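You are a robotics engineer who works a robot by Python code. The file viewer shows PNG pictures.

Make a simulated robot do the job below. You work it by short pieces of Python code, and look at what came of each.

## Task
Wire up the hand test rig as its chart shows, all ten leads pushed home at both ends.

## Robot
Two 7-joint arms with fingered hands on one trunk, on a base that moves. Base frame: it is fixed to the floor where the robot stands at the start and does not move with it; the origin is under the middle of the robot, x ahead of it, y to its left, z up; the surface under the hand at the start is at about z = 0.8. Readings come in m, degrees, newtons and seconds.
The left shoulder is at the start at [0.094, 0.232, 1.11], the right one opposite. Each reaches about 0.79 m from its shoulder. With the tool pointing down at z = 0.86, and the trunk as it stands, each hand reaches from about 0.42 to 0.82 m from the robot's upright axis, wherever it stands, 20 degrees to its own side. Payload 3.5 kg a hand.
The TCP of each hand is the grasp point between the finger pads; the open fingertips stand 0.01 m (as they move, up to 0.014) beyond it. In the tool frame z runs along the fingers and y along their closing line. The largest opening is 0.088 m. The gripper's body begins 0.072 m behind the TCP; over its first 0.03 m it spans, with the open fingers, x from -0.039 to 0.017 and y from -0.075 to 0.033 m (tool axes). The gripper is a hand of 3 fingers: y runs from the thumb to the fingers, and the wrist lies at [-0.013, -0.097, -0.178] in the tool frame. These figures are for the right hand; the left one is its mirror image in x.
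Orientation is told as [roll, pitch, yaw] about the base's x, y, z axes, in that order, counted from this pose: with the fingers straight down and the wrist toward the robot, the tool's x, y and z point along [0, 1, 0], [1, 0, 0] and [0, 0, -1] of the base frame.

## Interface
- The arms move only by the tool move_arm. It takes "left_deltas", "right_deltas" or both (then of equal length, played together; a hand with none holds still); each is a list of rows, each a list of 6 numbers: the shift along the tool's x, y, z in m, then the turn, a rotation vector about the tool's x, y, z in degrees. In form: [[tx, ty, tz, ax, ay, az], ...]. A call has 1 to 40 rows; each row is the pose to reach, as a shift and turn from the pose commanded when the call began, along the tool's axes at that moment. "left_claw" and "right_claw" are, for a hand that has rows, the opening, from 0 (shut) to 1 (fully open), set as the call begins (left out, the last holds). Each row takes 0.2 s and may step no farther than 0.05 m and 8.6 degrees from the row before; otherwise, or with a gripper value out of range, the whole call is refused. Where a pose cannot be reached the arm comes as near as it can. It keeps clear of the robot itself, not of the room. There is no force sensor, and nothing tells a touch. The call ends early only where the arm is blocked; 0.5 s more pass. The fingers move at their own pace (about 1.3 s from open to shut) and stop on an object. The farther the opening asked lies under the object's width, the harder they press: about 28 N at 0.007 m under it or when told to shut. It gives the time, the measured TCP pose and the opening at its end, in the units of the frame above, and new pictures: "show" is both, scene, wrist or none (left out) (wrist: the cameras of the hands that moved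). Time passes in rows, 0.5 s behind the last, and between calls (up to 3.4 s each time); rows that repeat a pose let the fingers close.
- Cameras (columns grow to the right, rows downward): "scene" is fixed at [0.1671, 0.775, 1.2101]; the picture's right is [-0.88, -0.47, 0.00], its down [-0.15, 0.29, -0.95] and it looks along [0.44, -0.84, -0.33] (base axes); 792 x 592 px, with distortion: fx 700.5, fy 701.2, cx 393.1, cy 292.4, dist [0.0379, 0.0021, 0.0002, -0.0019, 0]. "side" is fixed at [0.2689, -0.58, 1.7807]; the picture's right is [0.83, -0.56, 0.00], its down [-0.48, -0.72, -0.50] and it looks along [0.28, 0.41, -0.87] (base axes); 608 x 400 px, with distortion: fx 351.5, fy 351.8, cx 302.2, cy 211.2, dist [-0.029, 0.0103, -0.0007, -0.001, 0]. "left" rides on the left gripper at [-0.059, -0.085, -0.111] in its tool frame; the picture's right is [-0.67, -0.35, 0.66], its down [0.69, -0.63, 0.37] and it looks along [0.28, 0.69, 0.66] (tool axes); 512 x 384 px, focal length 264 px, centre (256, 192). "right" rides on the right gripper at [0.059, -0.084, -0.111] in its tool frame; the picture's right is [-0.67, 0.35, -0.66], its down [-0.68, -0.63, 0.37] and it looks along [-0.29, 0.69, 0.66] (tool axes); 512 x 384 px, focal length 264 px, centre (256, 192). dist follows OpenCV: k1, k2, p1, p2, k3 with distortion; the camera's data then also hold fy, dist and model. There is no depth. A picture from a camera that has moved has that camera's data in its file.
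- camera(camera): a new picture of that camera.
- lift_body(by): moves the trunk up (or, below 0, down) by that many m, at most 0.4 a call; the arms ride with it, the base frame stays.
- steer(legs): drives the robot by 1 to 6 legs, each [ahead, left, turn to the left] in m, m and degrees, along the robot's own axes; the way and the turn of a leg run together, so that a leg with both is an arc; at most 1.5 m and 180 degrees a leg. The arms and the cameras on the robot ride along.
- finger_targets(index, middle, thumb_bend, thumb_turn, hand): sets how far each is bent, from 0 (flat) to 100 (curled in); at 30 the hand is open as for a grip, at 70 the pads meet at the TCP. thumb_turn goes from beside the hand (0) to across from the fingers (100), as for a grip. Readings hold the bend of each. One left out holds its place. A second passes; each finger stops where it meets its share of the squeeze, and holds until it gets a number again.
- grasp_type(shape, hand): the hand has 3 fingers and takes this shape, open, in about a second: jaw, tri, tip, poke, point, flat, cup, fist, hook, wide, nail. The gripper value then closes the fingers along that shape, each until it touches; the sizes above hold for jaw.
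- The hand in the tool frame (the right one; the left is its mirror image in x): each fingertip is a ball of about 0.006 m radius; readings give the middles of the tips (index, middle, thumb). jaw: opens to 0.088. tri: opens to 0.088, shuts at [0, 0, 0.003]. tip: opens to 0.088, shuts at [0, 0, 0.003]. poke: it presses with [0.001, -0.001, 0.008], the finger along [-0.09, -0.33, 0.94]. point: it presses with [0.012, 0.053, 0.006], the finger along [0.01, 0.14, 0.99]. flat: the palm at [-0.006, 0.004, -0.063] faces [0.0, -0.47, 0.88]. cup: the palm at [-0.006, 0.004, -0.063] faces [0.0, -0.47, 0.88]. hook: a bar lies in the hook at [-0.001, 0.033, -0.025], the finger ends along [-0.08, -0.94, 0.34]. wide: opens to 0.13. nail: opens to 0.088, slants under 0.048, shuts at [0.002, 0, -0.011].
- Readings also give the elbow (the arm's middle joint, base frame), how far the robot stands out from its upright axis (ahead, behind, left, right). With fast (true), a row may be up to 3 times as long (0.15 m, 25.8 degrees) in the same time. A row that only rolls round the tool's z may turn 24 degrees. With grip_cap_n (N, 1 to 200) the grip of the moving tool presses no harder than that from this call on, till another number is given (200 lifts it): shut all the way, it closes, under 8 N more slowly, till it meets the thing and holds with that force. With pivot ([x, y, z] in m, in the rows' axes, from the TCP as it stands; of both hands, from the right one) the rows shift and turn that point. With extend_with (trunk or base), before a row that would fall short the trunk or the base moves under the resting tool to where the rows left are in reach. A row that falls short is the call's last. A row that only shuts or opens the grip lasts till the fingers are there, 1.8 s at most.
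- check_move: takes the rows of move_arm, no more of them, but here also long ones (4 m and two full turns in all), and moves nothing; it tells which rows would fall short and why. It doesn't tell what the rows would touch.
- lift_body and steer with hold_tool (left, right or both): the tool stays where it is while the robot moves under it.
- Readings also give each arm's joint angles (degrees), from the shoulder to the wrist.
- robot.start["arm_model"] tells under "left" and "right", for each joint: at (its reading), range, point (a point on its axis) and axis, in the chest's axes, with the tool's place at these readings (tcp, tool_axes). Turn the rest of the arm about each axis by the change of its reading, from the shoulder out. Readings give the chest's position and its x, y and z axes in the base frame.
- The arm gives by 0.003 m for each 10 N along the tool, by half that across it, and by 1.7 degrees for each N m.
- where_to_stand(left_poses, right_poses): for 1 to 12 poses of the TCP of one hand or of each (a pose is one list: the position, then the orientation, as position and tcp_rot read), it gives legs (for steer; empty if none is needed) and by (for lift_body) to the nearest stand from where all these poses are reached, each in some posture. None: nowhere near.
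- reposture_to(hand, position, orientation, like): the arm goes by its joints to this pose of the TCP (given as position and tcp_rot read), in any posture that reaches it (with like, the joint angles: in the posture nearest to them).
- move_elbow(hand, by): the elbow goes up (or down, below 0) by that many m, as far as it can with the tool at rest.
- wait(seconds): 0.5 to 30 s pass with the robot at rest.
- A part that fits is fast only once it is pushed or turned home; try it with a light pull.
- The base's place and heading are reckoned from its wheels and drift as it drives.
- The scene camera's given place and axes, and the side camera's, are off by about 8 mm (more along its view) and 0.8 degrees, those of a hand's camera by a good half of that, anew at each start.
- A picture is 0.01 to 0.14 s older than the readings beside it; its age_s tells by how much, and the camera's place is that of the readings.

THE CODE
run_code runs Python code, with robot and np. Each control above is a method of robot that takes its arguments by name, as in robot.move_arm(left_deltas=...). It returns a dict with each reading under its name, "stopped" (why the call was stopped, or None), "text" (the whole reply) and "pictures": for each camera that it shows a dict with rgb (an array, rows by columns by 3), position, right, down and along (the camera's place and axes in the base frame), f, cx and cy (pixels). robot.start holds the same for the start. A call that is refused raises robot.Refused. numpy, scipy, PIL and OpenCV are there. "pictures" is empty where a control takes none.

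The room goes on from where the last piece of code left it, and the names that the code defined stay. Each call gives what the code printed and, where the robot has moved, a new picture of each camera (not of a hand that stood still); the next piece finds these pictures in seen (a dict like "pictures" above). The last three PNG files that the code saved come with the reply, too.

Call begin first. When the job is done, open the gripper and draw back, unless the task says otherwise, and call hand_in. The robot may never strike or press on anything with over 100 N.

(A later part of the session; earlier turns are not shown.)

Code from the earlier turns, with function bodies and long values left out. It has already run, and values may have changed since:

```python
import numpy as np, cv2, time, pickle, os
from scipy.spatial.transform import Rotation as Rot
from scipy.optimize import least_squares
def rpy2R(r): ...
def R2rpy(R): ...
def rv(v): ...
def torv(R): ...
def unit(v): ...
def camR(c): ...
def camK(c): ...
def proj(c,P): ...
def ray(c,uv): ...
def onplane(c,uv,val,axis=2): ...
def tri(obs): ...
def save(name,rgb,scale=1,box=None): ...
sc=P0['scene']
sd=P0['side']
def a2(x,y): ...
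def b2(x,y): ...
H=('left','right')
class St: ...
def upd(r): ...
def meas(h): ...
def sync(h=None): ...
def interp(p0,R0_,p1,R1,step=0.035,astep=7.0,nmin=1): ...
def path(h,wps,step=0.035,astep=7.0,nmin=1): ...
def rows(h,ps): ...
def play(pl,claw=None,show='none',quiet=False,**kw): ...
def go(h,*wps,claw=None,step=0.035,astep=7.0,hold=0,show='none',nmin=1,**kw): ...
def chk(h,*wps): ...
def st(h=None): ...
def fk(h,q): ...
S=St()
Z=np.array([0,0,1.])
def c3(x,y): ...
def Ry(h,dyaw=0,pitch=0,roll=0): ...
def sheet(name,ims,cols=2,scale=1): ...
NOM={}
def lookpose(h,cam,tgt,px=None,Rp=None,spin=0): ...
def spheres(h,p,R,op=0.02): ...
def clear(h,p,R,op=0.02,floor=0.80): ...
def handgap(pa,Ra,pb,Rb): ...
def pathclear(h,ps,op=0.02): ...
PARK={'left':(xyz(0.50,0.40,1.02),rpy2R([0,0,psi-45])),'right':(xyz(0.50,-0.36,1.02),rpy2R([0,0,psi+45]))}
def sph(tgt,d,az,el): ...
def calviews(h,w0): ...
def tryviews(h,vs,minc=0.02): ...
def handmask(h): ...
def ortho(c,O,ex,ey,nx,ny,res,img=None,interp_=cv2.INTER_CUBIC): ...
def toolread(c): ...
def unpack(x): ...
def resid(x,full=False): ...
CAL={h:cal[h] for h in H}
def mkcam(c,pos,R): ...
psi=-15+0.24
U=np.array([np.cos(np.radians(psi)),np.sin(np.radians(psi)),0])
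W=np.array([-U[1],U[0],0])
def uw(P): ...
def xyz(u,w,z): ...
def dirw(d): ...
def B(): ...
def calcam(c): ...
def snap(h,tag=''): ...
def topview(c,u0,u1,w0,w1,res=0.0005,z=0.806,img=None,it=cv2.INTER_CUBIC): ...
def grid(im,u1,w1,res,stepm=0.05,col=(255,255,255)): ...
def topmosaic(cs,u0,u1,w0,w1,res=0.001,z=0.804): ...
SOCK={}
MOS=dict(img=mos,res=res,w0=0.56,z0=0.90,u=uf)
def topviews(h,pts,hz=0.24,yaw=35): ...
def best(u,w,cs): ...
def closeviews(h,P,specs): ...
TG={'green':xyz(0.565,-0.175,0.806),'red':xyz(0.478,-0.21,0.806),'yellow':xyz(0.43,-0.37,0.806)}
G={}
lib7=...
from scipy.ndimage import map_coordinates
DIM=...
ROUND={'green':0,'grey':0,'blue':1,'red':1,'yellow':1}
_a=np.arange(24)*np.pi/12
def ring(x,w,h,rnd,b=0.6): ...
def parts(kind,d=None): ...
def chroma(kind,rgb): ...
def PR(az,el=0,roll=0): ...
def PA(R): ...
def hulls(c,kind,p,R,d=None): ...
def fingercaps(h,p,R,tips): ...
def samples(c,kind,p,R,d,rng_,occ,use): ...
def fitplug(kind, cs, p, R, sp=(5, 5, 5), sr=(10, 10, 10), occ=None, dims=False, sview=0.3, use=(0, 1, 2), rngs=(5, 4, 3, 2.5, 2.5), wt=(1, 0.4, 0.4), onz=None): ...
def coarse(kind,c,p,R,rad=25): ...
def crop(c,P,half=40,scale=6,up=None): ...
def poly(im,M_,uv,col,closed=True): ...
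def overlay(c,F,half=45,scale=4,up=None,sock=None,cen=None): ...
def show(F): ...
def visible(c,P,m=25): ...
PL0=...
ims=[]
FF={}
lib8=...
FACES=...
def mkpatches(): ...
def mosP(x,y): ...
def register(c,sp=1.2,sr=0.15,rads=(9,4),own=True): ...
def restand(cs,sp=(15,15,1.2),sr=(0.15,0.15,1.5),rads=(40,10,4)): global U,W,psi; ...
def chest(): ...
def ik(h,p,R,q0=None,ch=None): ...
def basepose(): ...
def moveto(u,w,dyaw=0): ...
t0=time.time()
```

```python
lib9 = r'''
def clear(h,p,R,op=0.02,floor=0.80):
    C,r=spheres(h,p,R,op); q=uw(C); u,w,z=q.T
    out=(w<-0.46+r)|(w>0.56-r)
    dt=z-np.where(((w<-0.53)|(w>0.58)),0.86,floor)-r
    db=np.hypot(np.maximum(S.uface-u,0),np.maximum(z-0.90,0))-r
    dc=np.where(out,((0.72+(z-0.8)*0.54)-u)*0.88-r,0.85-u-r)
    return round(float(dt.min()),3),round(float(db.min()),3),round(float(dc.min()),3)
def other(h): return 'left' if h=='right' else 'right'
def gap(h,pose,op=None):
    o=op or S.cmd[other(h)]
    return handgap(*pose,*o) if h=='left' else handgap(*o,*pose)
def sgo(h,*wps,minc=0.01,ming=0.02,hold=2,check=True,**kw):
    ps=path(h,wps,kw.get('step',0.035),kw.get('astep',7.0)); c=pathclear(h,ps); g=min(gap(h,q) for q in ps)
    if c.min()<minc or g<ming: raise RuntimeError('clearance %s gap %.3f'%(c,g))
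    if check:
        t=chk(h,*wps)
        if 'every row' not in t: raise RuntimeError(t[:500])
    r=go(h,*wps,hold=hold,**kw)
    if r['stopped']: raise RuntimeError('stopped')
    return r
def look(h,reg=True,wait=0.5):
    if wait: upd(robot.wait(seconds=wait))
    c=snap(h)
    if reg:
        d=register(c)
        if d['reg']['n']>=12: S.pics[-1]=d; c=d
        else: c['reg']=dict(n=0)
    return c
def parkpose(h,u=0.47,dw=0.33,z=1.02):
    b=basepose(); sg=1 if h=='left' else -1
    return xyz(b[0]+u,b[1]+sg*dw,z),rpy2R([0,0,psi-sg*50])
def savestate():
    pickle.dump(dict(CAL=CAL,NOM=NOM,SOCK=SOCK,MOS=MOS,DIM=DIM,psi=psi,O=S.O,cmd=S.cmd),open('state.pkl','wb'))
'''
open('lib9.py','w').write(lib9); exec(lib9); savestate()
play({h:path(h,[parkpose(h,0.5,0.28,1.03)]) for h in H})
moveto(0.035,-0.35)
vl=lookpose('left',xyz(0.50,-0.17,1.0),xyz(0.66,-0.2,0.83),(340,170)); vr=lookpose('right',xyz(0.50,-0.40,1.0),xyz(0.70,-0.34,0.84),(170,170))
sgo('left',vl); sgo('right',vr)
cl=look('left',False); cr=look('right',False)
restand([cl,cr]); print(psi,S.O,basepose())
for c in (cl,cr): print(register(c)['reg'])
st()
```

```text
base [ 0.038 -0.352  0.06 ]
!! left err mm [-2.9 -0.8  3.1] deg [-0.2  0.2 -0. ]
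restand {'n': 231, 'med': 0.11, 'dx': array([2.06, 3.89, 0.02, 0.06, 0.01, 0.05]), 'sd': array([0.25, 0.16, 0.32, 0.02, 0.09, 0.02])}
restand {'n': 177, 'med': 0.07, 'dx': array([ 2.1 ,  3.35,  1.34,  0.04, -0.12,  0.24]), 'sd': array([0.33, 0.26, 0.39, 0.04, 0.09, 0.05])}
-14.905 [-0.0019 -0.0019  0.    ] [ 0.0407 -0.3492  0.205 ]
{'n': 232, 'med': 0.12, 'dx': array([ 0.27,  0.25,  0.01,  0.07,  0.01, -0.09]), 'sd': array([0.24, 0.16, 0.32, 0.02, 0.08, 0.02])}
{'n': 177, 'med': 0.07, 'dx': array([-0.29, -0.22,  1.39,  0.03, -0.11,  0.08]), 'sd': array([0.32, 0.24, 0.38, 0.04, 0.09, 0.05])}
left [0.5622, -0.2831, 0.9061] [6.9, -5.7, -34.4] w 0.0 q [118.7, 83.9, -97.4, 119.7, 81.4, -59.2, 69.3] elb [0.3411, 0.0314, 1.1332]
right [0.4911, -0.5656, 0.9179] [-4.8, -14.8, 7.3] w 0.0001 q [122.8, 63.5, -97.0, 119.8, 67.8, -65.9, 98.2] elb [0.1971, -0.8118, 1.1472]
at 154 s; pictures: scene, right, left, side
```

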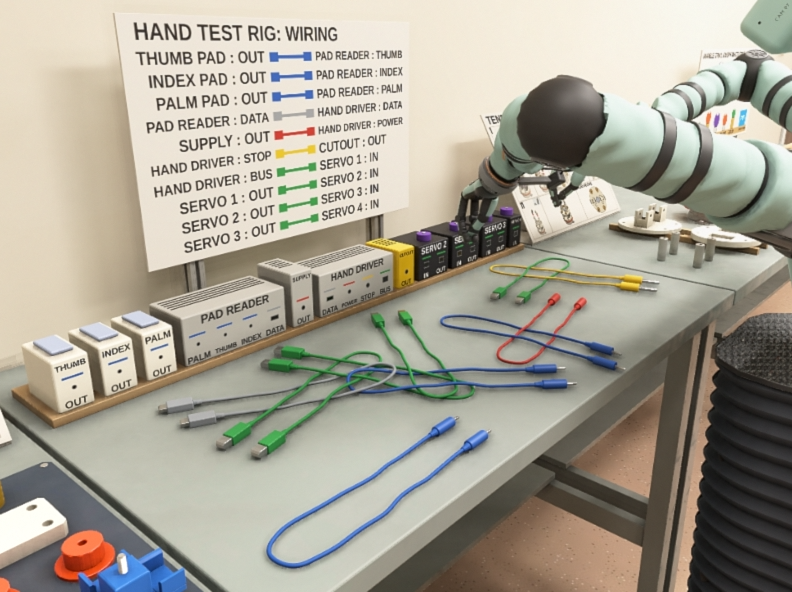

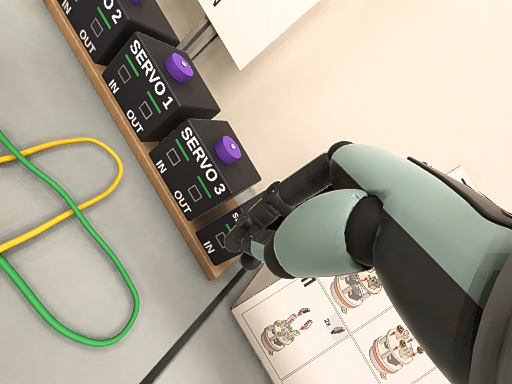

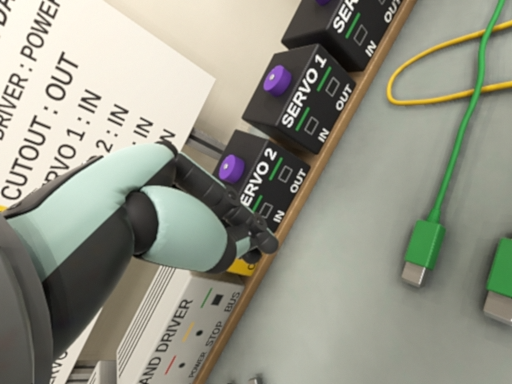

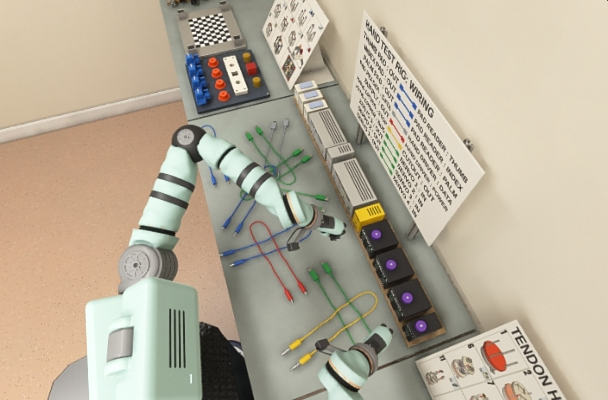

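```python
lib10 = r'''
def toolfor(h,p,R,g=0.021,tilt=6,dz=0.0,rev=False):
    # tool pose for a plug with front p, axes R ; tilt leans the wrist toward the cable
    x,y,z=R.T; sg=(1 if h=='left' else -1)*(-1 if rev else 1)
    Rt=np.array([sg*x,np.cross(-z,sg*x),-z]).T
    Rt=rv(-y*tilt)@Rt
    return p-x*g+z*dz,Rt
def truetool(c):
    t,Rc=CAL[c['cam']]; R=camR(c)@Rc.T; return c['position']-R@t,R
def rebase(h,c):
    p,R=truetool(c); e=(p-S.cmd[h][0])@B()*1000; ea=torv(R@S.cmd[h][1].T)@B(); S.cmd[h]=(p,R); return e.round(1),ea.round(2)
def locate(kind,c,p,R,rad=20,**kw):
    d,sc_=coarse(kind,c,p,R,rad); mid=p-R[:,0]*0.015
    p=p+onplane(c,proj(c,mid)[0]+d,mid[2])-mid
    a=dict(sp=(5,5,0.2),sr=(0.5,0.7,8),sview=0.01); a.update(kw)
    return fitplug(kind,[c],p,R,**a)
'''
open('lib10.py','w').write(lib10); exec(lib10)
cl=register(cl)
F=locate('green',cl,xyz(0.5829,-0.1596,0.8058),PR(102.3)); print(show(F))
gp,gR=toolfor('left',F['p'],F['R']); gp[2]=0.81
print(R2rpy(gR))
sgo('left',(gp+Z*0.05,gR),claw=0.35,hold=0)
for i in range(6):
    p,R=meas('left'); print(S.r['time_s'],((p-S.cmd['left'][0])*1000).round(1),torv(R@S.cmd['left'][1].T).round(2),S.r['left_elbow'],S.r['chest position']); upd(robot.wait(seconds=0.5))
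c=look('left'); print(c['reg'],S.r['left_fingertips'],S.r['left_gripper_width'])
F2=locate('green',c,F['p'],F['R']); print(show(F2))
save('a.png',overlay(c,F2,70,4))
```

```text
front [ 583.1 -159.7  805.8] ang [102.3   0.1  -0.2] n 163 med 0.12 sd [0.1 0.1 0.2 0.5 0.7 0.4]
[ 6.1233 -0.1843 -2.6499]
158.2 [-0.4 -0.6 -0.5] [ 0.07 -0.12  0.25] [0.3888, -0.0628, 1.1461] [0.0079, -0.3632, 1.0258]
159.1 [-0.5 -0.6 -0.6] [-0.03 -0.21  0.05] [0.3888, -0.0628, 1.1461] [0.0079, -0.3632, 1.0258]
160.0 [-0.5 -0.6 -0.6] [-0.03 -0.21  0.05] [0.3888, -0.0628, 1.1461] [0.0079, -0.3632, 1.0258]
160.9 [-0.5 -0.6 -0.6] [-0.03 -0.21  0.05] [0.3888, -0.0628, 1.1461] [0.0079, -0.3632, 1.0258]
161.8 [-0.5 -0.6 -0.6] [-0.03 -0.21  0.05] [0.3888, -0.0628, 1.1461] [0.0079, -0.3632, 1.0258]
162.7 [-0.5 -0.6 -0.6] [-0.03 -0.21  0.05] [0.3888, -0.0628, 1.1461] [0.0079, -0.3632, 1.0258]
{'n': 118, 'med': 0.11, 'dx': array([-0.97, -0.55,  0.55, -0.03,  0.04, -0.17]), 'sd': array([0.32, 0.38, 0.39, 0.05, 0.11, 0.09])} [[-0.0056, 0.0212, 0.0032], [0.0084, 0.0211, 0.0022], [0.0002, -0.022, 0.0021]] 0.0319
front [ 583.  -159.2  805.7] ang [102.3   0.1  -0.3] n 118 med 0.13 sd [0.1 0.2 0.2 0.5 0.7 0.6]
at 165 s; pictures: scene, left, side, a.png
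```

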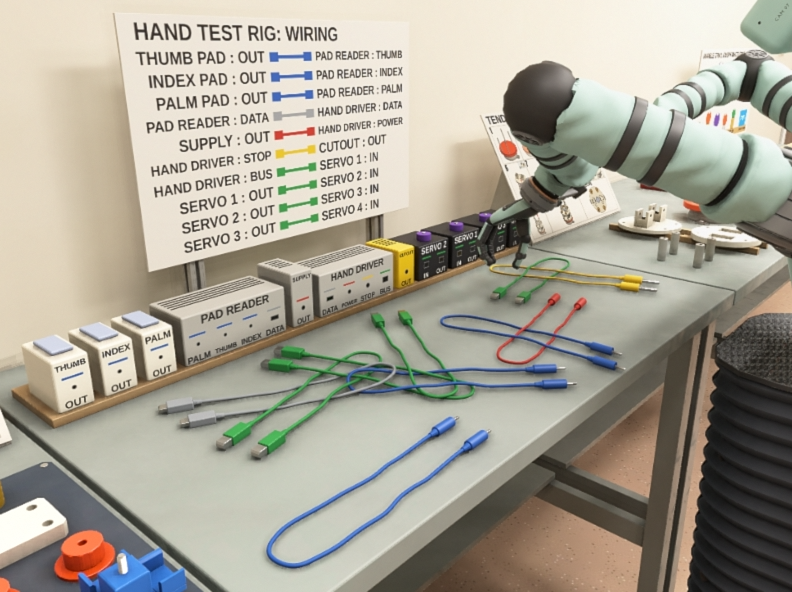

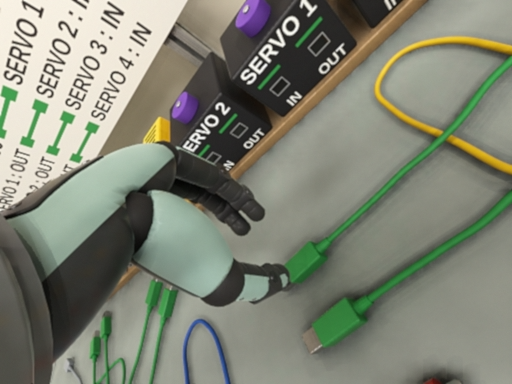

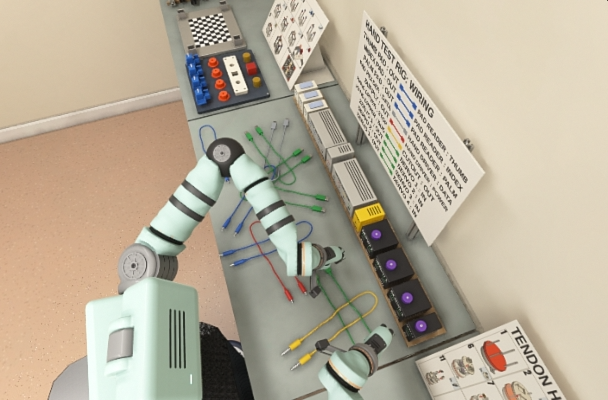

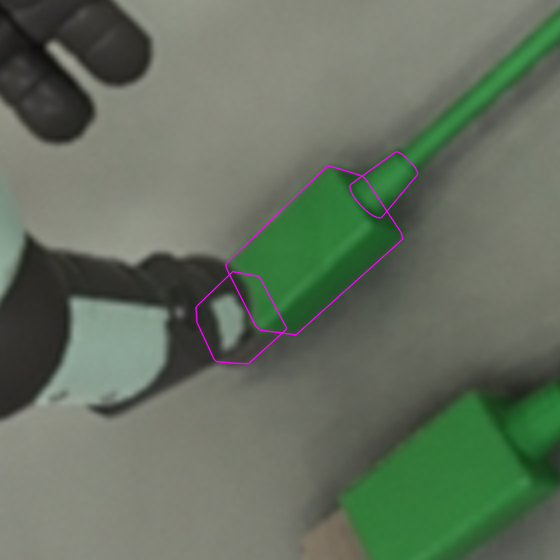

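```python
print(rebase('left',c))
gp,gR=toolfor('left',F2['p'],F2['R']); gp[2]=0.8095
go('left',(gp+Z*0.012,gR),step=0.02); go('left',(gp,gR),step=0.004,hold=1)
c1=look('left'); print(uw(meas('left')[0]),uw(truetool(c1)[0]),uw(gp),c1['reg'])
go('left',(None,None),claw=0.0,hold=4); print(S.r['left_gripper_width'],S.r['left_fingertips'],S.r['left_bend'],uw(meas('left')[0]))
c2=look('left')
go('left',(gp+Z*0.04,gR),step=0.01,hold=1); print(S.r['left_gripper_width'],S.r['left_fingertips'])
c3_=look('left')
sheet('a.png',[crop(c,truetool(c)[0],70,3)[0] for c in (c1,c2,c3_)],3)
```

```text
(array([-1.3, -1.9,  0.7]), array([ 0.07, -0.04,  0.02]))
[ 0.5893 -0.1798  0.8115] [ 0.5889 -0.1795  0.8107] [ 0.5875 -0.1797  0.8095] {'n': 92, 'med': 0.14, 'dx': array([ 0.3 , -1.32,  0.67,  0.02, -0.02, -0.18]), 'sd': array([0.31, 0.36, 0.42, 0.05, 0.12, 0.1 ])}
!! left err mm [ 2.5 -0.   2.3] deg [-0.5 -0.3  0.2]
0.0115 [[-0.0054, 0.0091, 0.0032], [0.0088, 0.0115, 0.0032], [0.0007, -0.016, 0.0025]] [65.0, 65.0, 63.0, 100.0] [ 0.5899 -0.1791  0.8118]
0.0061 [[-0.0056, 0.0095, 0.0041], [0.0085, 0.0091, 0.003], [-0.0016, -0.0119, 0.0024]]
at 179 s; pictures: scene, left, side, a.png
```

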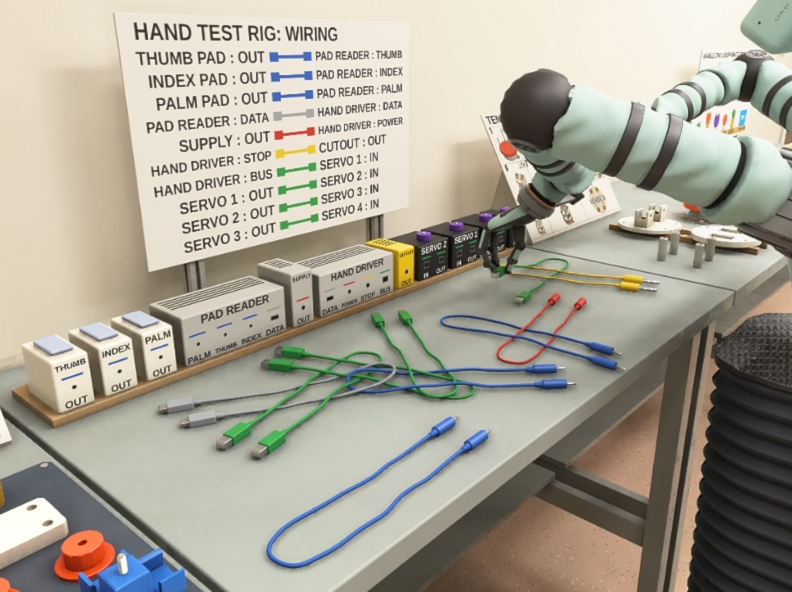

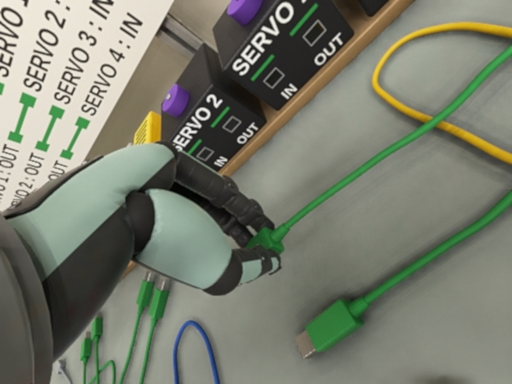

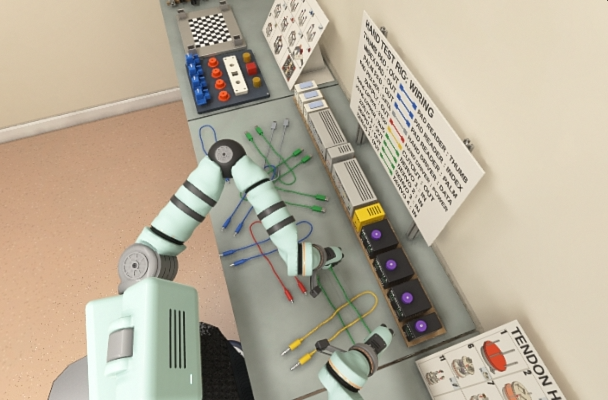

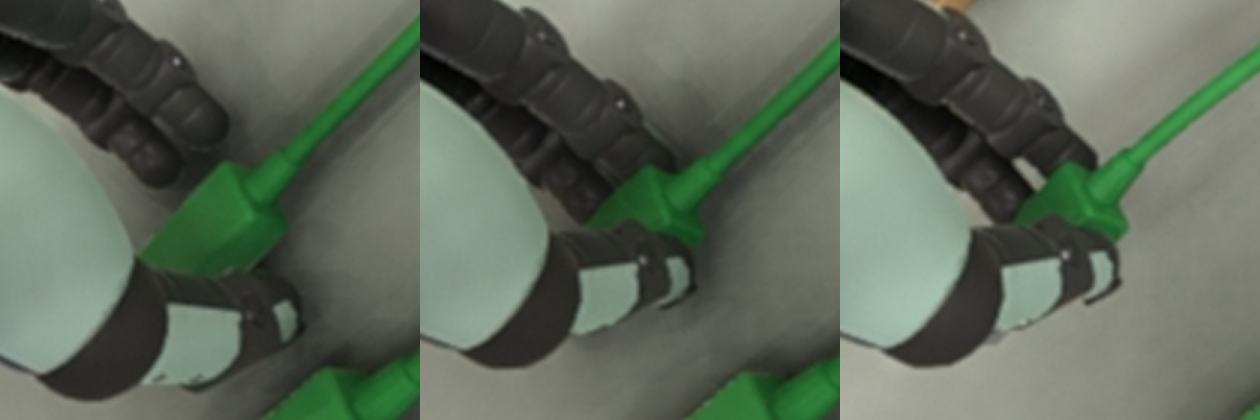

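```python
lib11 = r'''
def findview(h,T,az,el,d=0.19,daz=8,dele=6,n=600,seed=0,minc=0.02,ming=0.035,opose=None,ntry=8,pxs=None):
    rg=np.random.default_rng(seed); C=[]; sg=1 if h=='left' else -1
    for k in range(n):
        a=az+rg.uniform(-daz,daz); e=el+rg.uniform(-dele,dele); dd=d*rg.uniform(0.92,1.2)
        px=[(rg.uniform(90,200),rg.uniform(90,290)),(rg.uniform(150,330),rg.uniform(70,125))][k%3==0]
        if h=='left': px=(512-px[0],px[1])
        pose=lookpose(h,sph(T,dd,a,e),T,px,rpy2R([0,0,psi-sg*40]),rg.uniform(-70,70))
        c=clear(h,*pose); g=gap(h,pose,opose)
        if min(c)<minc or g<ming: continue
        cost=dd/d*2+np.linalg.norm(torv(pose[1].T@S.cmd[h][1]))/70+abs(a-az)/25+abs(e-el)/25+0.004/min(min(c),0.05)
        C.append((cost,pose))
    C.sort(key=lambda x:x[0])
    for cost,pose in C[:ntry]:
        for wps in ([pose],[(S.cmd[h][0]+Z*0.04-U*0.05+W*sg*0.02,None),(pose[0]+Z*0.03-U*0.05+W*sg*0.02,pose[1]),pose]):
            ps=path(h,wps)
            if pathclear(h,ps).min()<minc*0.7 or min(gap(h,q,opose) for q in ps)<min(ming*0.7,gap(h,S.cmd[h],opose)-0.002): continue
            if 'every row' in chk(h,*wps): return wps
            break
    raise RuntimeError('no view (%d candidates)'%len(C))
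def view(h,T,az,el,d=0.19,reg=True,**kw):
    wps=findview(h,T,az,el,d,**kw); r=go(h,*wps,hold=1)
    if r['stopped']: raise RuntimeError('stopped')
    return look(h,reg)
'''
open('lib11.py','w').write(lib11); exec(lib11)
T=S.cmd['left'][0]
sgo('left',(T+Z*0.02,Ry('left',45,-6)),step=0.02); print(S.r['left_gripper_width'])
T=S.cmd['left'][0]
ca=view('right',T,-95,20,0.2); st('right')
cb=view('right',T,-50,25,0.2); st('right')
sheet('a.png',[crop(c,T,60,5,Z)[0] for c in (ca,cb)],2)
```

```text
0.0053
right [0.5914, -0.4069, 0.9124] [-16.8, -29.2, 76.7] w 0.0001 q [126.8, 33.5, -121.1, 72.4, 38.6, 32.0, 45.2] elb [0.2789, -0.6822, 1.1402]
right [0.5149, -0.4457, 0.9131] [-18.4, -26.7, 38.5] w 0.0001 q [99.3, 47.7, -73.6, 115.9, 45.2, -64.4, 74.7] elb [0.2538, -0.7784, 1.0393]
at 195 s; pictures: scene, right, left, side, a.png
```

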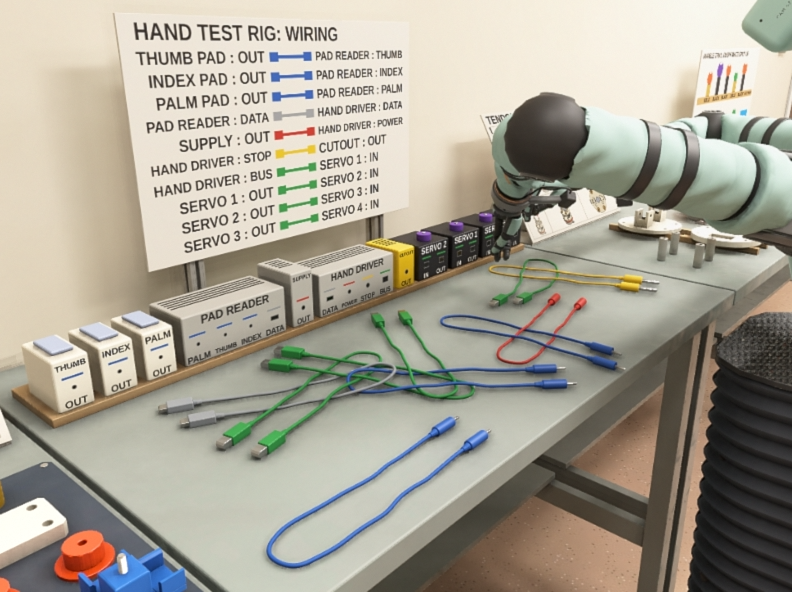

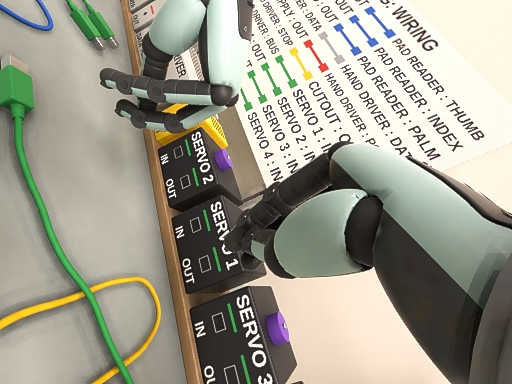

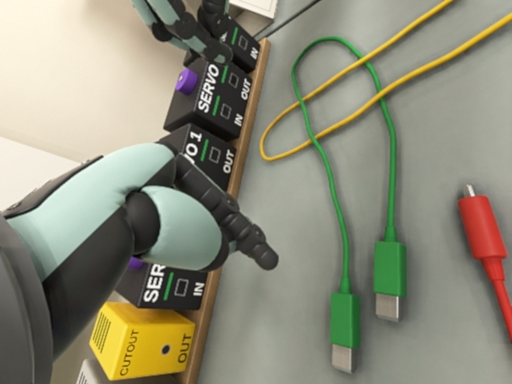

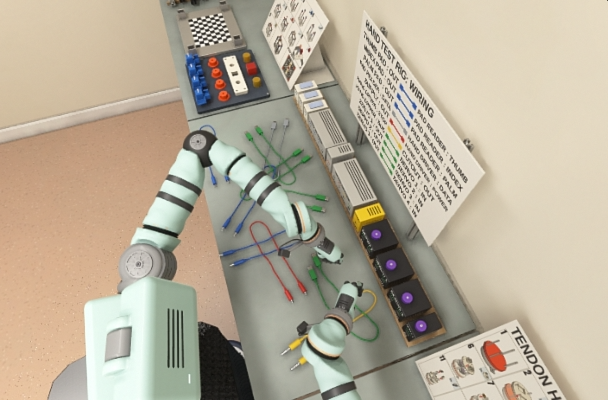

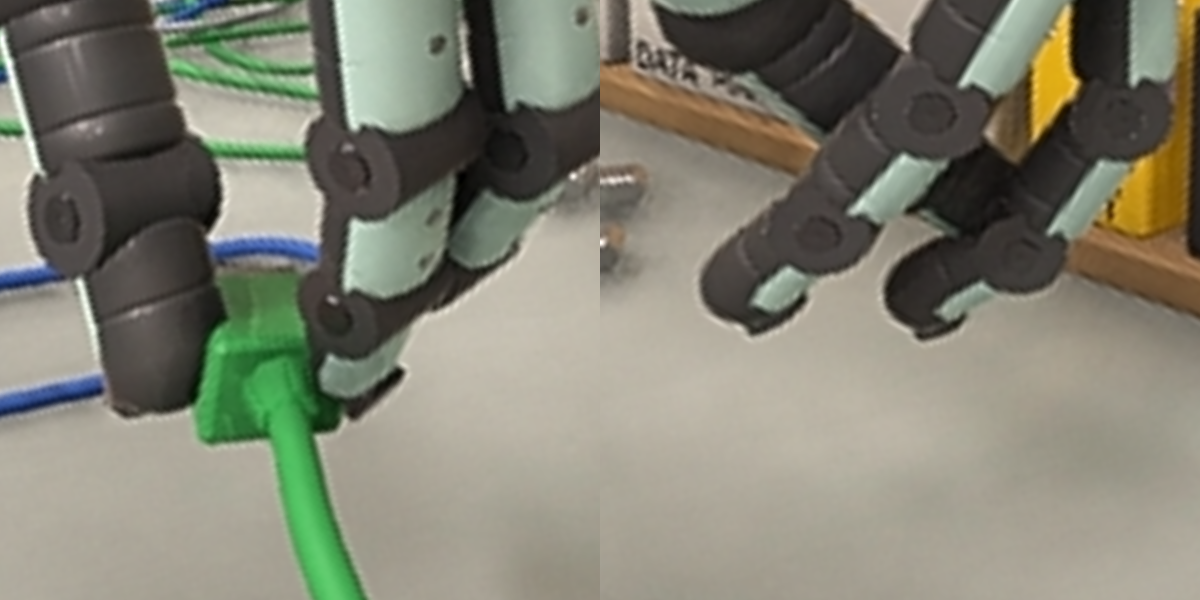

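```python
print(S.r['left_fingertips'],S.r['left_bend'],S.r['left_gripper_width'])
tp,tR=S.cmd['left']; ims=[]
R_=PR(45); p_=tp+R_[:,0]*0.021-Z*0.005
Fa=fitplug('green',[ca],p_,R_,sp=(3,3,4),sr=(10,10,10),use=(0,2)); print(show(Fa)); print('in tool',tR.T@(Fa['p']-tp),torv(tR.T@Fa['R']@np.diag([1,-1,-1])))
def drawtips(im,M_,c,tp,tR,tips):
    for t in tips:
        P=tp+tR@np.array(t); d=unit(P-c['position']); a=unit(np.cross(d,Z)); b=np.cross(d,a)
        poly(im,M_,proj(c,P+0.006*(np.cos(_a)[:,None]*a+np.sin(_a)[:,None]*b)),(255,255,0))
im,M_=crop(ca,tp,50,6,Z)
for ix,uv in hulls(ca,'green',Fa['p'],Fa['R']): poly(im,M_,uv,(255,0,255))
drawtips(im,M_,ca,tp,tR,[[-0.0056, 0.0095, 0.0041], [0.0085, 0.0091, 0.003], [-0.0016, -0.0115, 0.0024]]); ims.append(im)
for c in (c2,c3_):
    tp2,tR2=truetool(c); F_=fitplug('green',[c],F2['p']+(Z*0.04 if c is c3_ else 0),F2['R'],sp=(2,2,3),sr=(10,10,10),use=(0,2),occ=dict(balls=fingercaps('left',tp2,tR2,c['tips'])))
    print(show(F_),'in tool',tR2.T@(F_['p']-F_['R'][:,0]*0.021-tp2),c['tips'].tolist())
    im,M_=crop(c,tp2,50,6,Z)
    for ix,uv in hulls(c,'green',F_['p'],F_['R']): poly(im,M_,uv,(255,0,255))
    drawtips(im,M_,c,tp2,tR2,c['tips']); ims.append(im)
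sheet('a.png',ims,3,0.8)
```

```text
[[-0.0032, -0.0131, -0.0038], [0.0084, 0.0012, 0.0033], [0.0137, 0.0079, -0.0044]] [77.0, 71.0, 72.0, 100.0] 0.0
front [ 600.8 -164.   864.1] ang [50.9  4.6 13.4] n 36 med 0.18 sd [0.6 2.2 1.4 5.3 5.5 3.8]
in tool [ 0.0198 -0.0016  0.0075] [13.885  -2.0631 -5.6691]
front [ 584.6 -159.2  806.7] ang [97.9  1.   2.5] n 44 med 0.08 sd [1.  1.  1.4 3.1 5.8 4.5] in tool [ 0.     -0.0016  0.0049] [[-0.0049, 0.0081, 0.0037], [0.0094, 0.0102, 0.0032], [0.0009, -0.012, 0.0019]]
front [ 583.2 -158.8  843.7] ang [101.6  -0.8   4. ] n 35 med 0.10 sd [1.2 1.1 1.6 4.2 5.6 4.6] in tool [-0.0004 -0.001   0.0057] [[-0.0056, 0.0095, 0.0041], [0.0085, 0.0091, 0.003], [-0.0016, -0.0119, 0.0024]]
at 195 s; pictures: a.png
```

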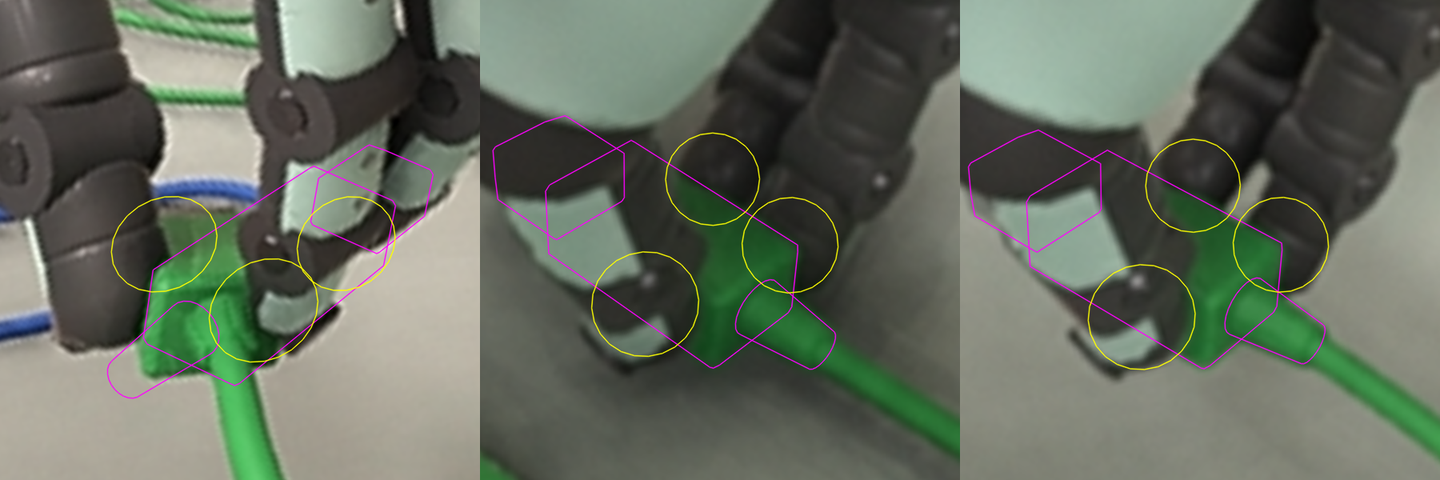

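```python
sgo('right',parkpose('right',0.48,0.25,1.0))
go('left',(None,None),claw=0.3,hold=2); print(S.r['left_fingertips'],S.r['left_bend'],S.r['left_gripper_width'])
c=look('left'); print(c['reg'])
save('a.png',grid(topview(c,0.47,0.71,-0.45,-0.09,0.0004),0.71,-0.09,0.0004,0.02))
```

```text
[[-0.0055, 0.0196, 0.0028], [0.0093, 0.0192, 0.0023], [-0.0005, -0.0206, 0.0021]] [58.0, 58.0, 59.0, 100.0] 0.0255
{'n': 155, 'med': 0.14, 'dx': array([ 0.15, -1.38,  0.52,  0.  ,  0.  , -0.2 ]), 'sd': array([0.26, 0.28, 0.44, 0.03, 0.1 , 0.04])}
at 204 s; pictures: scene, right, left, side, a.png
```

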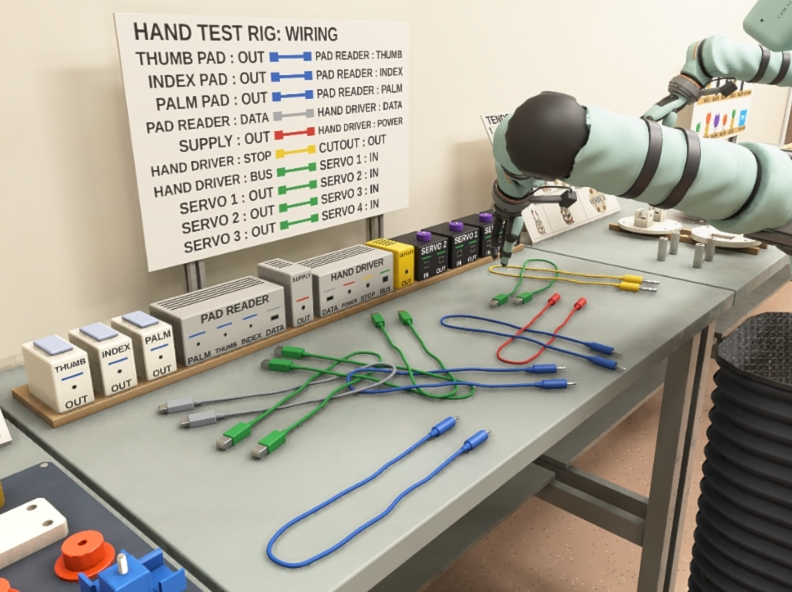

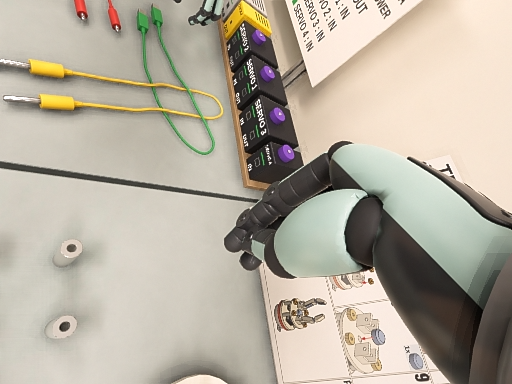

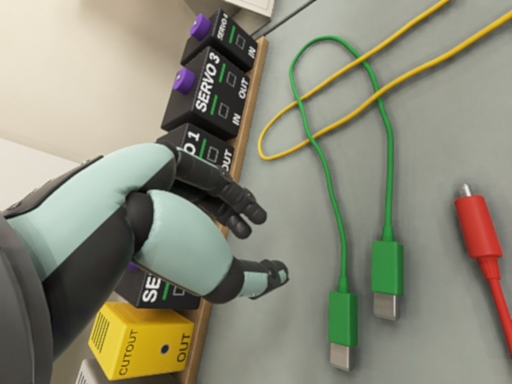

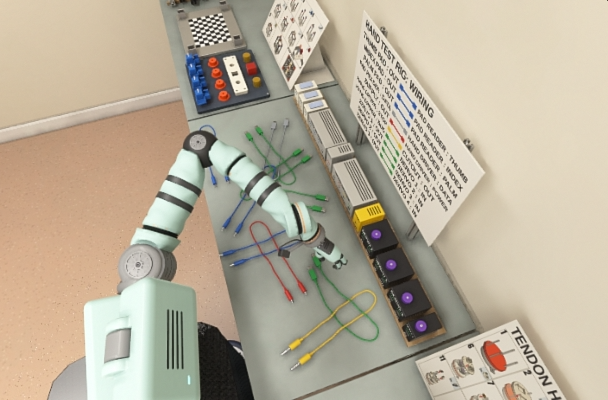

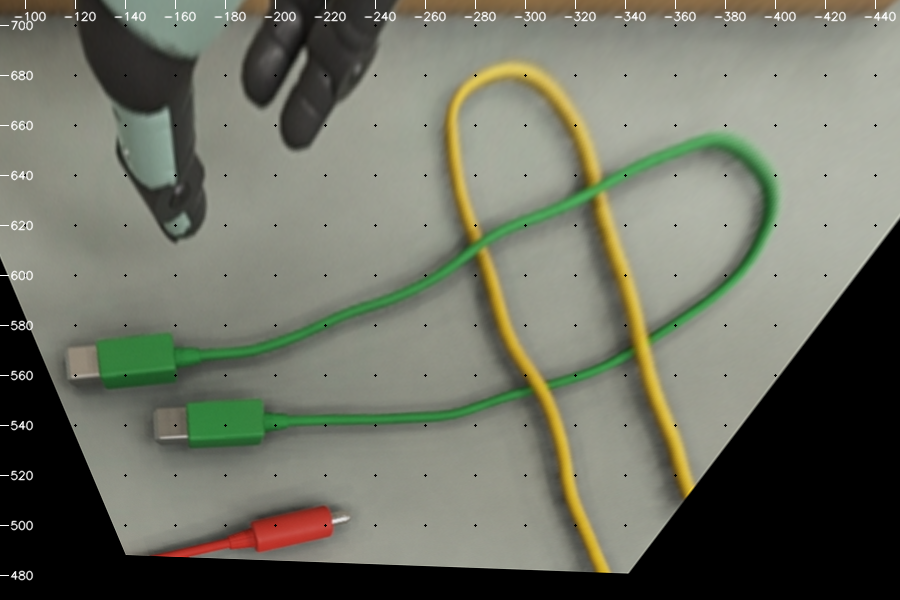

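```python
F=locate('green',c,xyz(0.565,-0.130,0.8058),PR(93)); print(show(F))
gp,gR=toolfor('left',F['p'],F['R'],g=0.018,tilt=6); gp[2]=0.8085; gp+=gR[:,1]*0.001
sgo('left',(gp+Z*0.045,gR),claw=0.28,hold=1)
c=look('left'); F2=locate('green',c,F['p'],F['R']); print(show(F2),rebase('left',c))
gp,gR=toolfor('left',F2['p'],F2['R'],g=0.018,tilt=6); gp[2]=0.8085; gp+=gR[:,1]*0.001
go('left',(gp+Z*0.012,gR),step=0.02); go('left',(gp,gR),step=0.004,hold=1)
c1=look('left'); print('at',uw(truetool(c1)[0]),'want',uw(gp))
def grip(h): return (S.r[h+'_gripper_width'],(np.array(S.r[h+'_fingertips'])*1000).round(1).tolist(),S.r[h+'_bend'])
go('left',(None,None),claw=0.0105/0.088,hold=4); print(grip('left'))
c2=look('left'); print(grip('left'))
go('left',(gp+Z*0.008,gR),step=0.004,hold=1); print(grip('left'))
for i in range(3): upd(robot.wait(seconds=3)); print(grip('left'))
c3_=look('left')
def inhand(h,c,F,**kw):
    tp,tR=truetool(c); a=dict(sp=(2,2,2),sr=(8,8,8),use=(0,2),occ=dict(balls=fingercaps(h,tp,tR,c['tips']))); a.update(kw)
    return fitplug(F['kind'],[c],F['p'],F['R'],**a)
Fa=inhand('left',c2,F2); Fb=inhand('left',c3_,dict(F2,p=F2['p']+Z*0.008)); print(show(Fa)); print(show(Fb))
sheet('a.png',[overlay(c_,F_,50,4,Z,cen=truetool(c_)[0]) for c_,F_ in ((c1,F2),(c2,Fa),(c3_,Fb))],3)
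```

```text
front [ 564.1 -130.7  805.7] ang [95.8 -0.  -0.1] n 184 med 0.15 sd [0.1 0.1 0.2 0.5 0.7 0.5]
front [ 564.  -130.2  805.6] ang [95.9 -0.2 -0.3] n 131 med 0.14 sd [0.1 0.2 0.2 0.5 0.7 0.6] (array([-0.2,  0.5, -0.4]), array([-0.12,  0.01,  0.24]))
!! left err mm [0.6 0.1 3.4] deg [ 0.  -0.1  0.1]
at [ 0.5671 -0.1483  0.8105] want [ 0.5668 -0.148   0.8085]
(0.0131, [[-4.0, 11.8, 1.3], [9.7, 10.8, 3.1], [-0.6, -9.4, 2.6]], [66.0, 66.0, 64.0, 100.0])
(0.012, [[-3.2, 12.5, 2.8], [9.7, 10.8, 3.1], [0.0, -11.1, 2.3]], [66.0, 65.0, 65.0, 100.0])
(0.0133, [[-4.8, 12.3, 3.4], [9.0, 12.0, 3.5], [0.0, -11.1, 2.3]], [65.0, 65.0, 64.0, 100.0])
(0.012, [[-4.8, 12.3, 3.4], [9.0, 11.3, 3.5], [0.2, -11.9, 2.5]], [65.0, 66.0, 65.0, 100.0])
(0.0121, [[-4.8, 12.3, 3.4], [9.0, 11.3, 3.5], [0.2, -11.9, 2.5]], [65.0, 66.0, 65.0, 100.0])
(0.0102, [[-5.4, 13.2, 3.9], [10.4, 11.6, 3.6], [0.0, -13.3, 3.1]], [63.0, 65.0, 65.0, 100.0])
front [ 565.  -130.7  805.6] ang [97.9 -1.3  0.7] n 68 med 0.08 sd [0.9 0.7 1.  2.8 3.3 2.8]
front [ 563.2 -131.2  811.8] ang [98.9 -0.2  2.2] n 81 med 0.07 sd [0.8 0.7 1.1 3.1 3.  2.7]
at 221 s; pictures: scene, left, side, a.png
```

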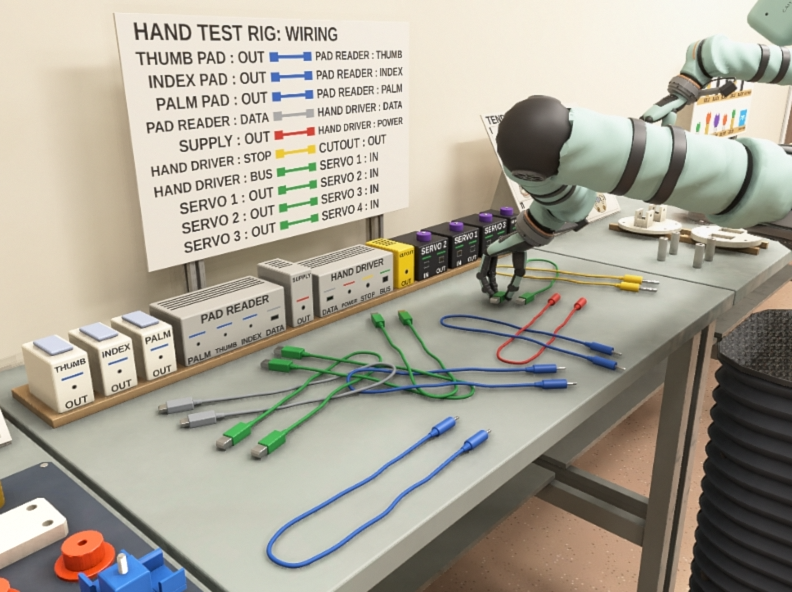

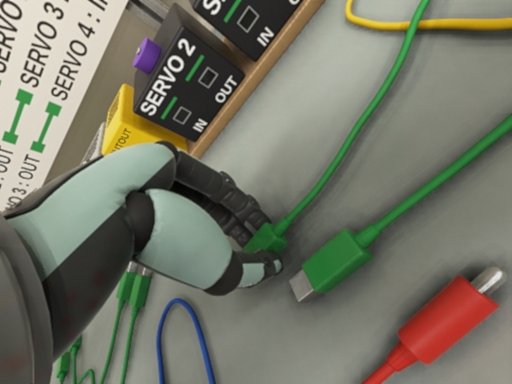

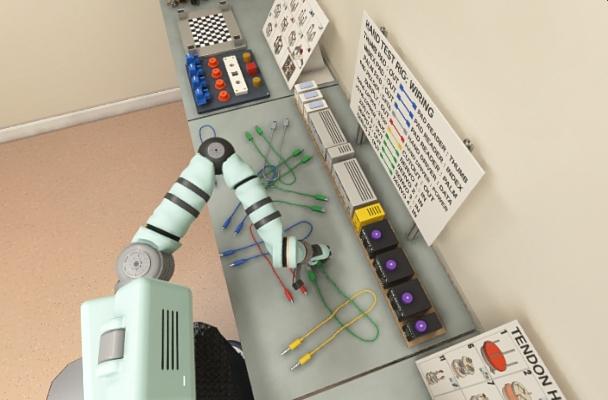

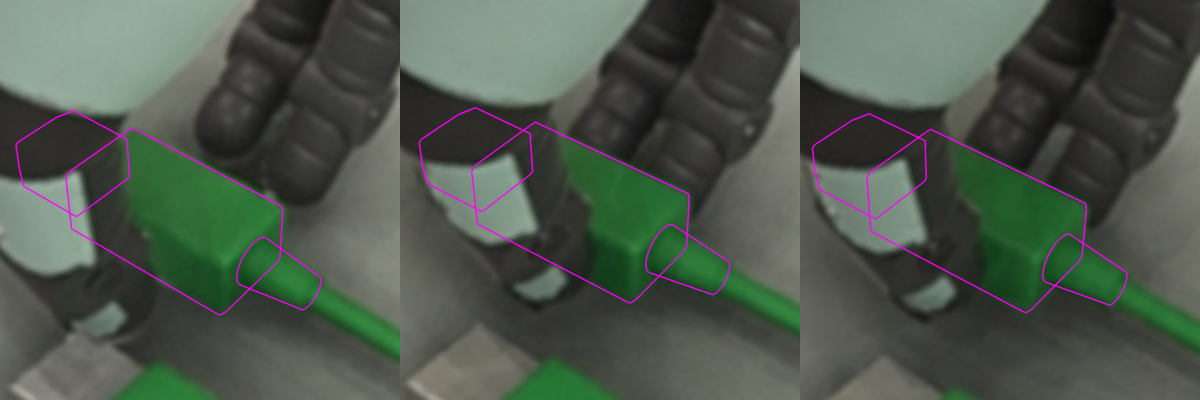

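```python
lib12 = r'''
def hold(h,F,pose=None):
    tp,tR=pose or S.cmd[h]; S.held[h]=dict(kind=F['kind'],p=tR.T@(F['p']-tp),R=tR.T@F['R'])
def heldF(h,pose=None):
    tp,tR=pose or S.cmd[h]; d=S.held[h]; return dict(kind=d['kind'],p=tp+tR@d['p'],R=tR@d['R'])
def plugto(h,p,R):
    d=S.held[h]
    if ROUND[d['kind']]:
        Rr=R@d['R'].T; y=Rr[:,1]; x=R[:,0]
        a=np.degrees(np.arctan2(y@R[:,2],y@R[:,1])); a=(a+90)%180-90; R=rv(x*(-a+S.roll))@R
    tR=R@d['R'].T; return p-tR@d['p'],tR
def grip(h): return (S.r[h+'_gripper_width'],(np.array(S.r[h+'_fingertips'])*1000).round(1).tolist(),S.r[h+'_bend'])
def inhand(h,c,F,**kw):
    tp,tR=truetool(c); a=dict(sp=(2,2,2),sr=(8,8,8),use=(0,2),occ=dict(balls=fingercaps(h,tp,tR,c['tips']))); a.update(kw)
    return fitplug(F['kind'],[c],F['p'],F['R'],**a)
'''
open('lib12.py','w').write(lib12); exec(lib12); S.held={}; S.roll=0
hold('left',Fb,truetool(c3_)); print(S.held['left'])
sgo('left',(S.cmd['left'][0]+Z*0.03,None),plugto('left',xyz(0.61,-0.19,0.86),PR(60)),plugto('left',xyz(0.64,-0.25,0.86),PR(20)),step=0.012,astep=4)
print(grip('left'))
c=look('left'); Fc=inhand('left',c,heldF('left',truetool(c))); print(show(Fc)); 
T=heldF('left')['p']
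ca=view('right',T,-85,25,0.19); print(ca['reg'])
Fd=fitplug('green',[c,ca],Fc['p'],Fc['R'],sp=(2,2,2),sr=(6,6,6),occ=dict(balls=fingercaps('left',*truetool(c),c['tips']))); print(show(Fd)); print(grip('left'))
sheet('a.png',[overlay(c_,Fd,50,5,Z) for c_ in (c,ca)],2)
```

```text
{'kind': 'green', 'p': array([ 0.0173, -0.002 ,  0.0064]), 'R': array([[ 0.993 , -0.0463,  0.1083],
       [-0.0509, -0.9979,  0.0401],
       [ 0.1062, -0.0453, -0.9933]])}
(0.0086, [[-4.9, 11.6, 4.5], [10.4, 11.6, 3.6], [0.0, -13.3, 3.1]], [63.0, 65.0, 66.0, 100.0])
front [ 640.5 -250.1  861.3] ang [22.2  4.   0.8] n 76 med 0.20 sd [0.9 0.8 1.1 3.8 3.6 3.3]
{'n': 97, 'med': 0.13, 'dx': array([-1.11, -2.45, -0.04, -0.07, -0.01,  0.08]), 'sd': array([0.39, 0.21, 0.32, 0.05, 0.1 , 0.06])}
front [ 641.5 -251.   860.1] ang [21.7  3.8 -1.8] n 120 med 0.17 sd [0.3 0.3 0.3 2.4 0.8 0.8]
(0.0086, [[-4.9, 11.6, 4.5], [10.4, 11.6, 3.6], [0.0, -13.3, 3.1]], [63.0, 65.0, 66.0, 100.0])
at 230 s; pictures: scene, right, left, side, a.png
```

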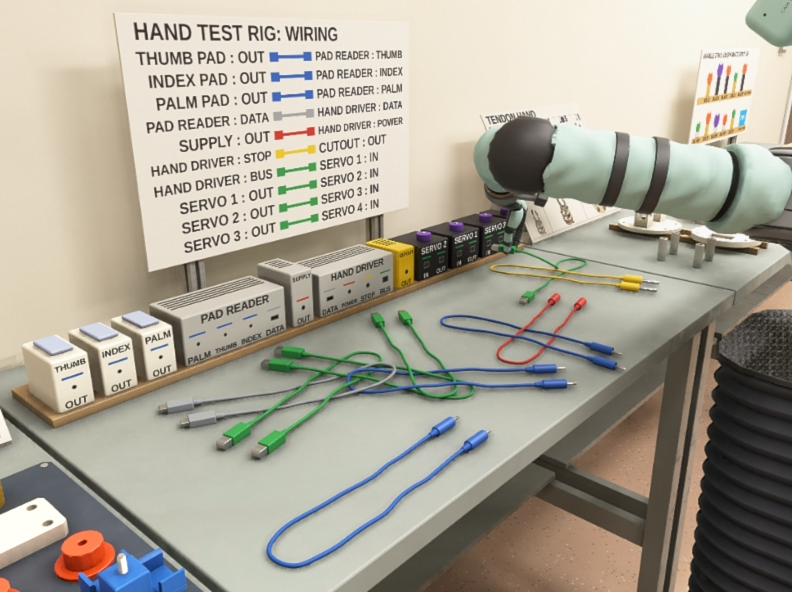

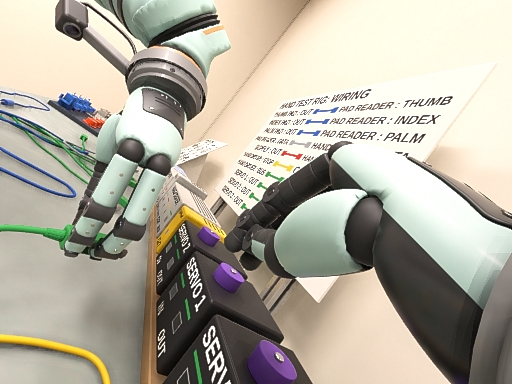

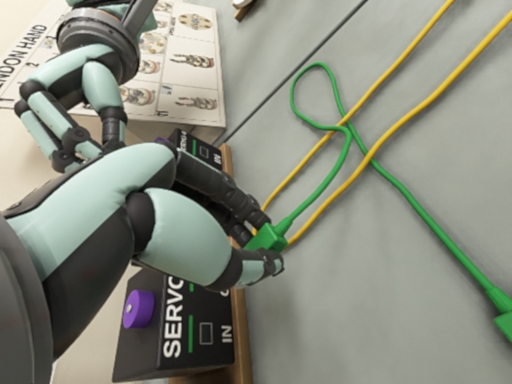

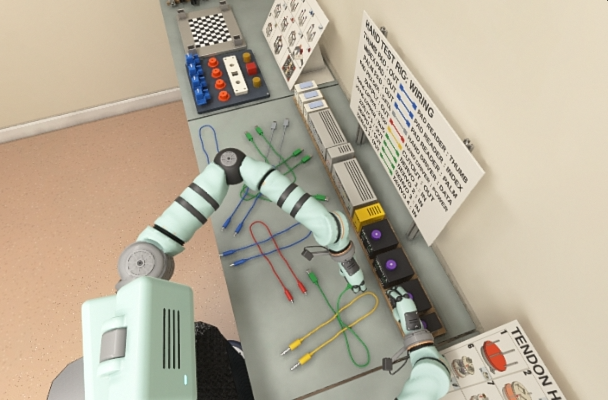

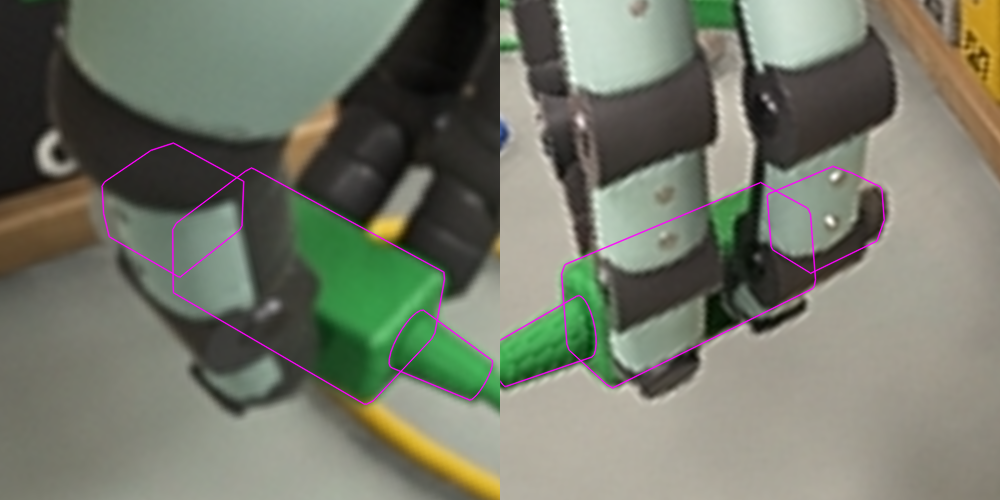

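```python
hold('left',Fd,truetool(c))
sgo('left',plugto('left',xyz(0.595,-0.26,0.86),PR(0)),step=0.012,astep=4)
c=look('left'); print(c['reg'],rebase('left',c)); T=heldF('left')['p']
ca=view('right',T,-105,18,0.18,daz=4); print(ca['reg'],uw(ca['position']))
F0=heldF('left')
Fd=fitplug('green',[c,ca],F0['p'],F0['R'],sp=(2,2,2),sr=(6,6,6),occ=dict(balls=fingercaps('left',*truetool(c),c['tips']))); print(show(Fd)); print(grip('left'))
tp,tR=truetool(c)
side=ortho(ca,Fd['p']+U*0.04+Z*0.07-W*0.02,-U,-Z,500,450,0.0002)
for k in range(-5,5): cv2.line(side,(200+k*50,0),(200+k*50,450),(255,255,0) if k==0 else (255,0,255),1)
for k in range(0,9): cv2.line(side,(0,k*50),(10,k*50),(255,0,255),1)
sheet('a.png',[overlay(c_,Fd,50,5,Z) for c_ in (c,ca)]+[side],3)
```

```text
{'n': 57, 'med': 0.15, 'dx': array([ 0.45, -0.99,  0.04,  0.07, -0.04, -0.03]), 'sd': array([0.56, 0.42, 0.49, 0.08, 0.11, 0.1 ])} (array([-0.9,  0.4, -0.1]), array([ 0.12,  0.02, -0.07]))
{'n': 89, 'med': 0.16, 'dx': array([-1.08, -1.72,  0.89, -0.07, -0.11,  0.02]), 'sd': array([0.24, 0.18, 0.23, 0.04, 0.08, 0.05])} [ 0.6426 -0.4605  0.9203]
front [ 594.2 -259.1  860.2] ang [ 1.6  1.2 -1. ] n 124 med 0.10 sd [0.3 0.4 0.3 1.7 1.2 1. ]
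(0.0086, [[-5.2, 13.3, 3.0], [10.4, 11.6, 3.6], [0.0, -13.3, 3.1]], [63.0, 65.0, 66.0, 100.0])
at 235 s; pictures: scene, right, left, side, a.png
```

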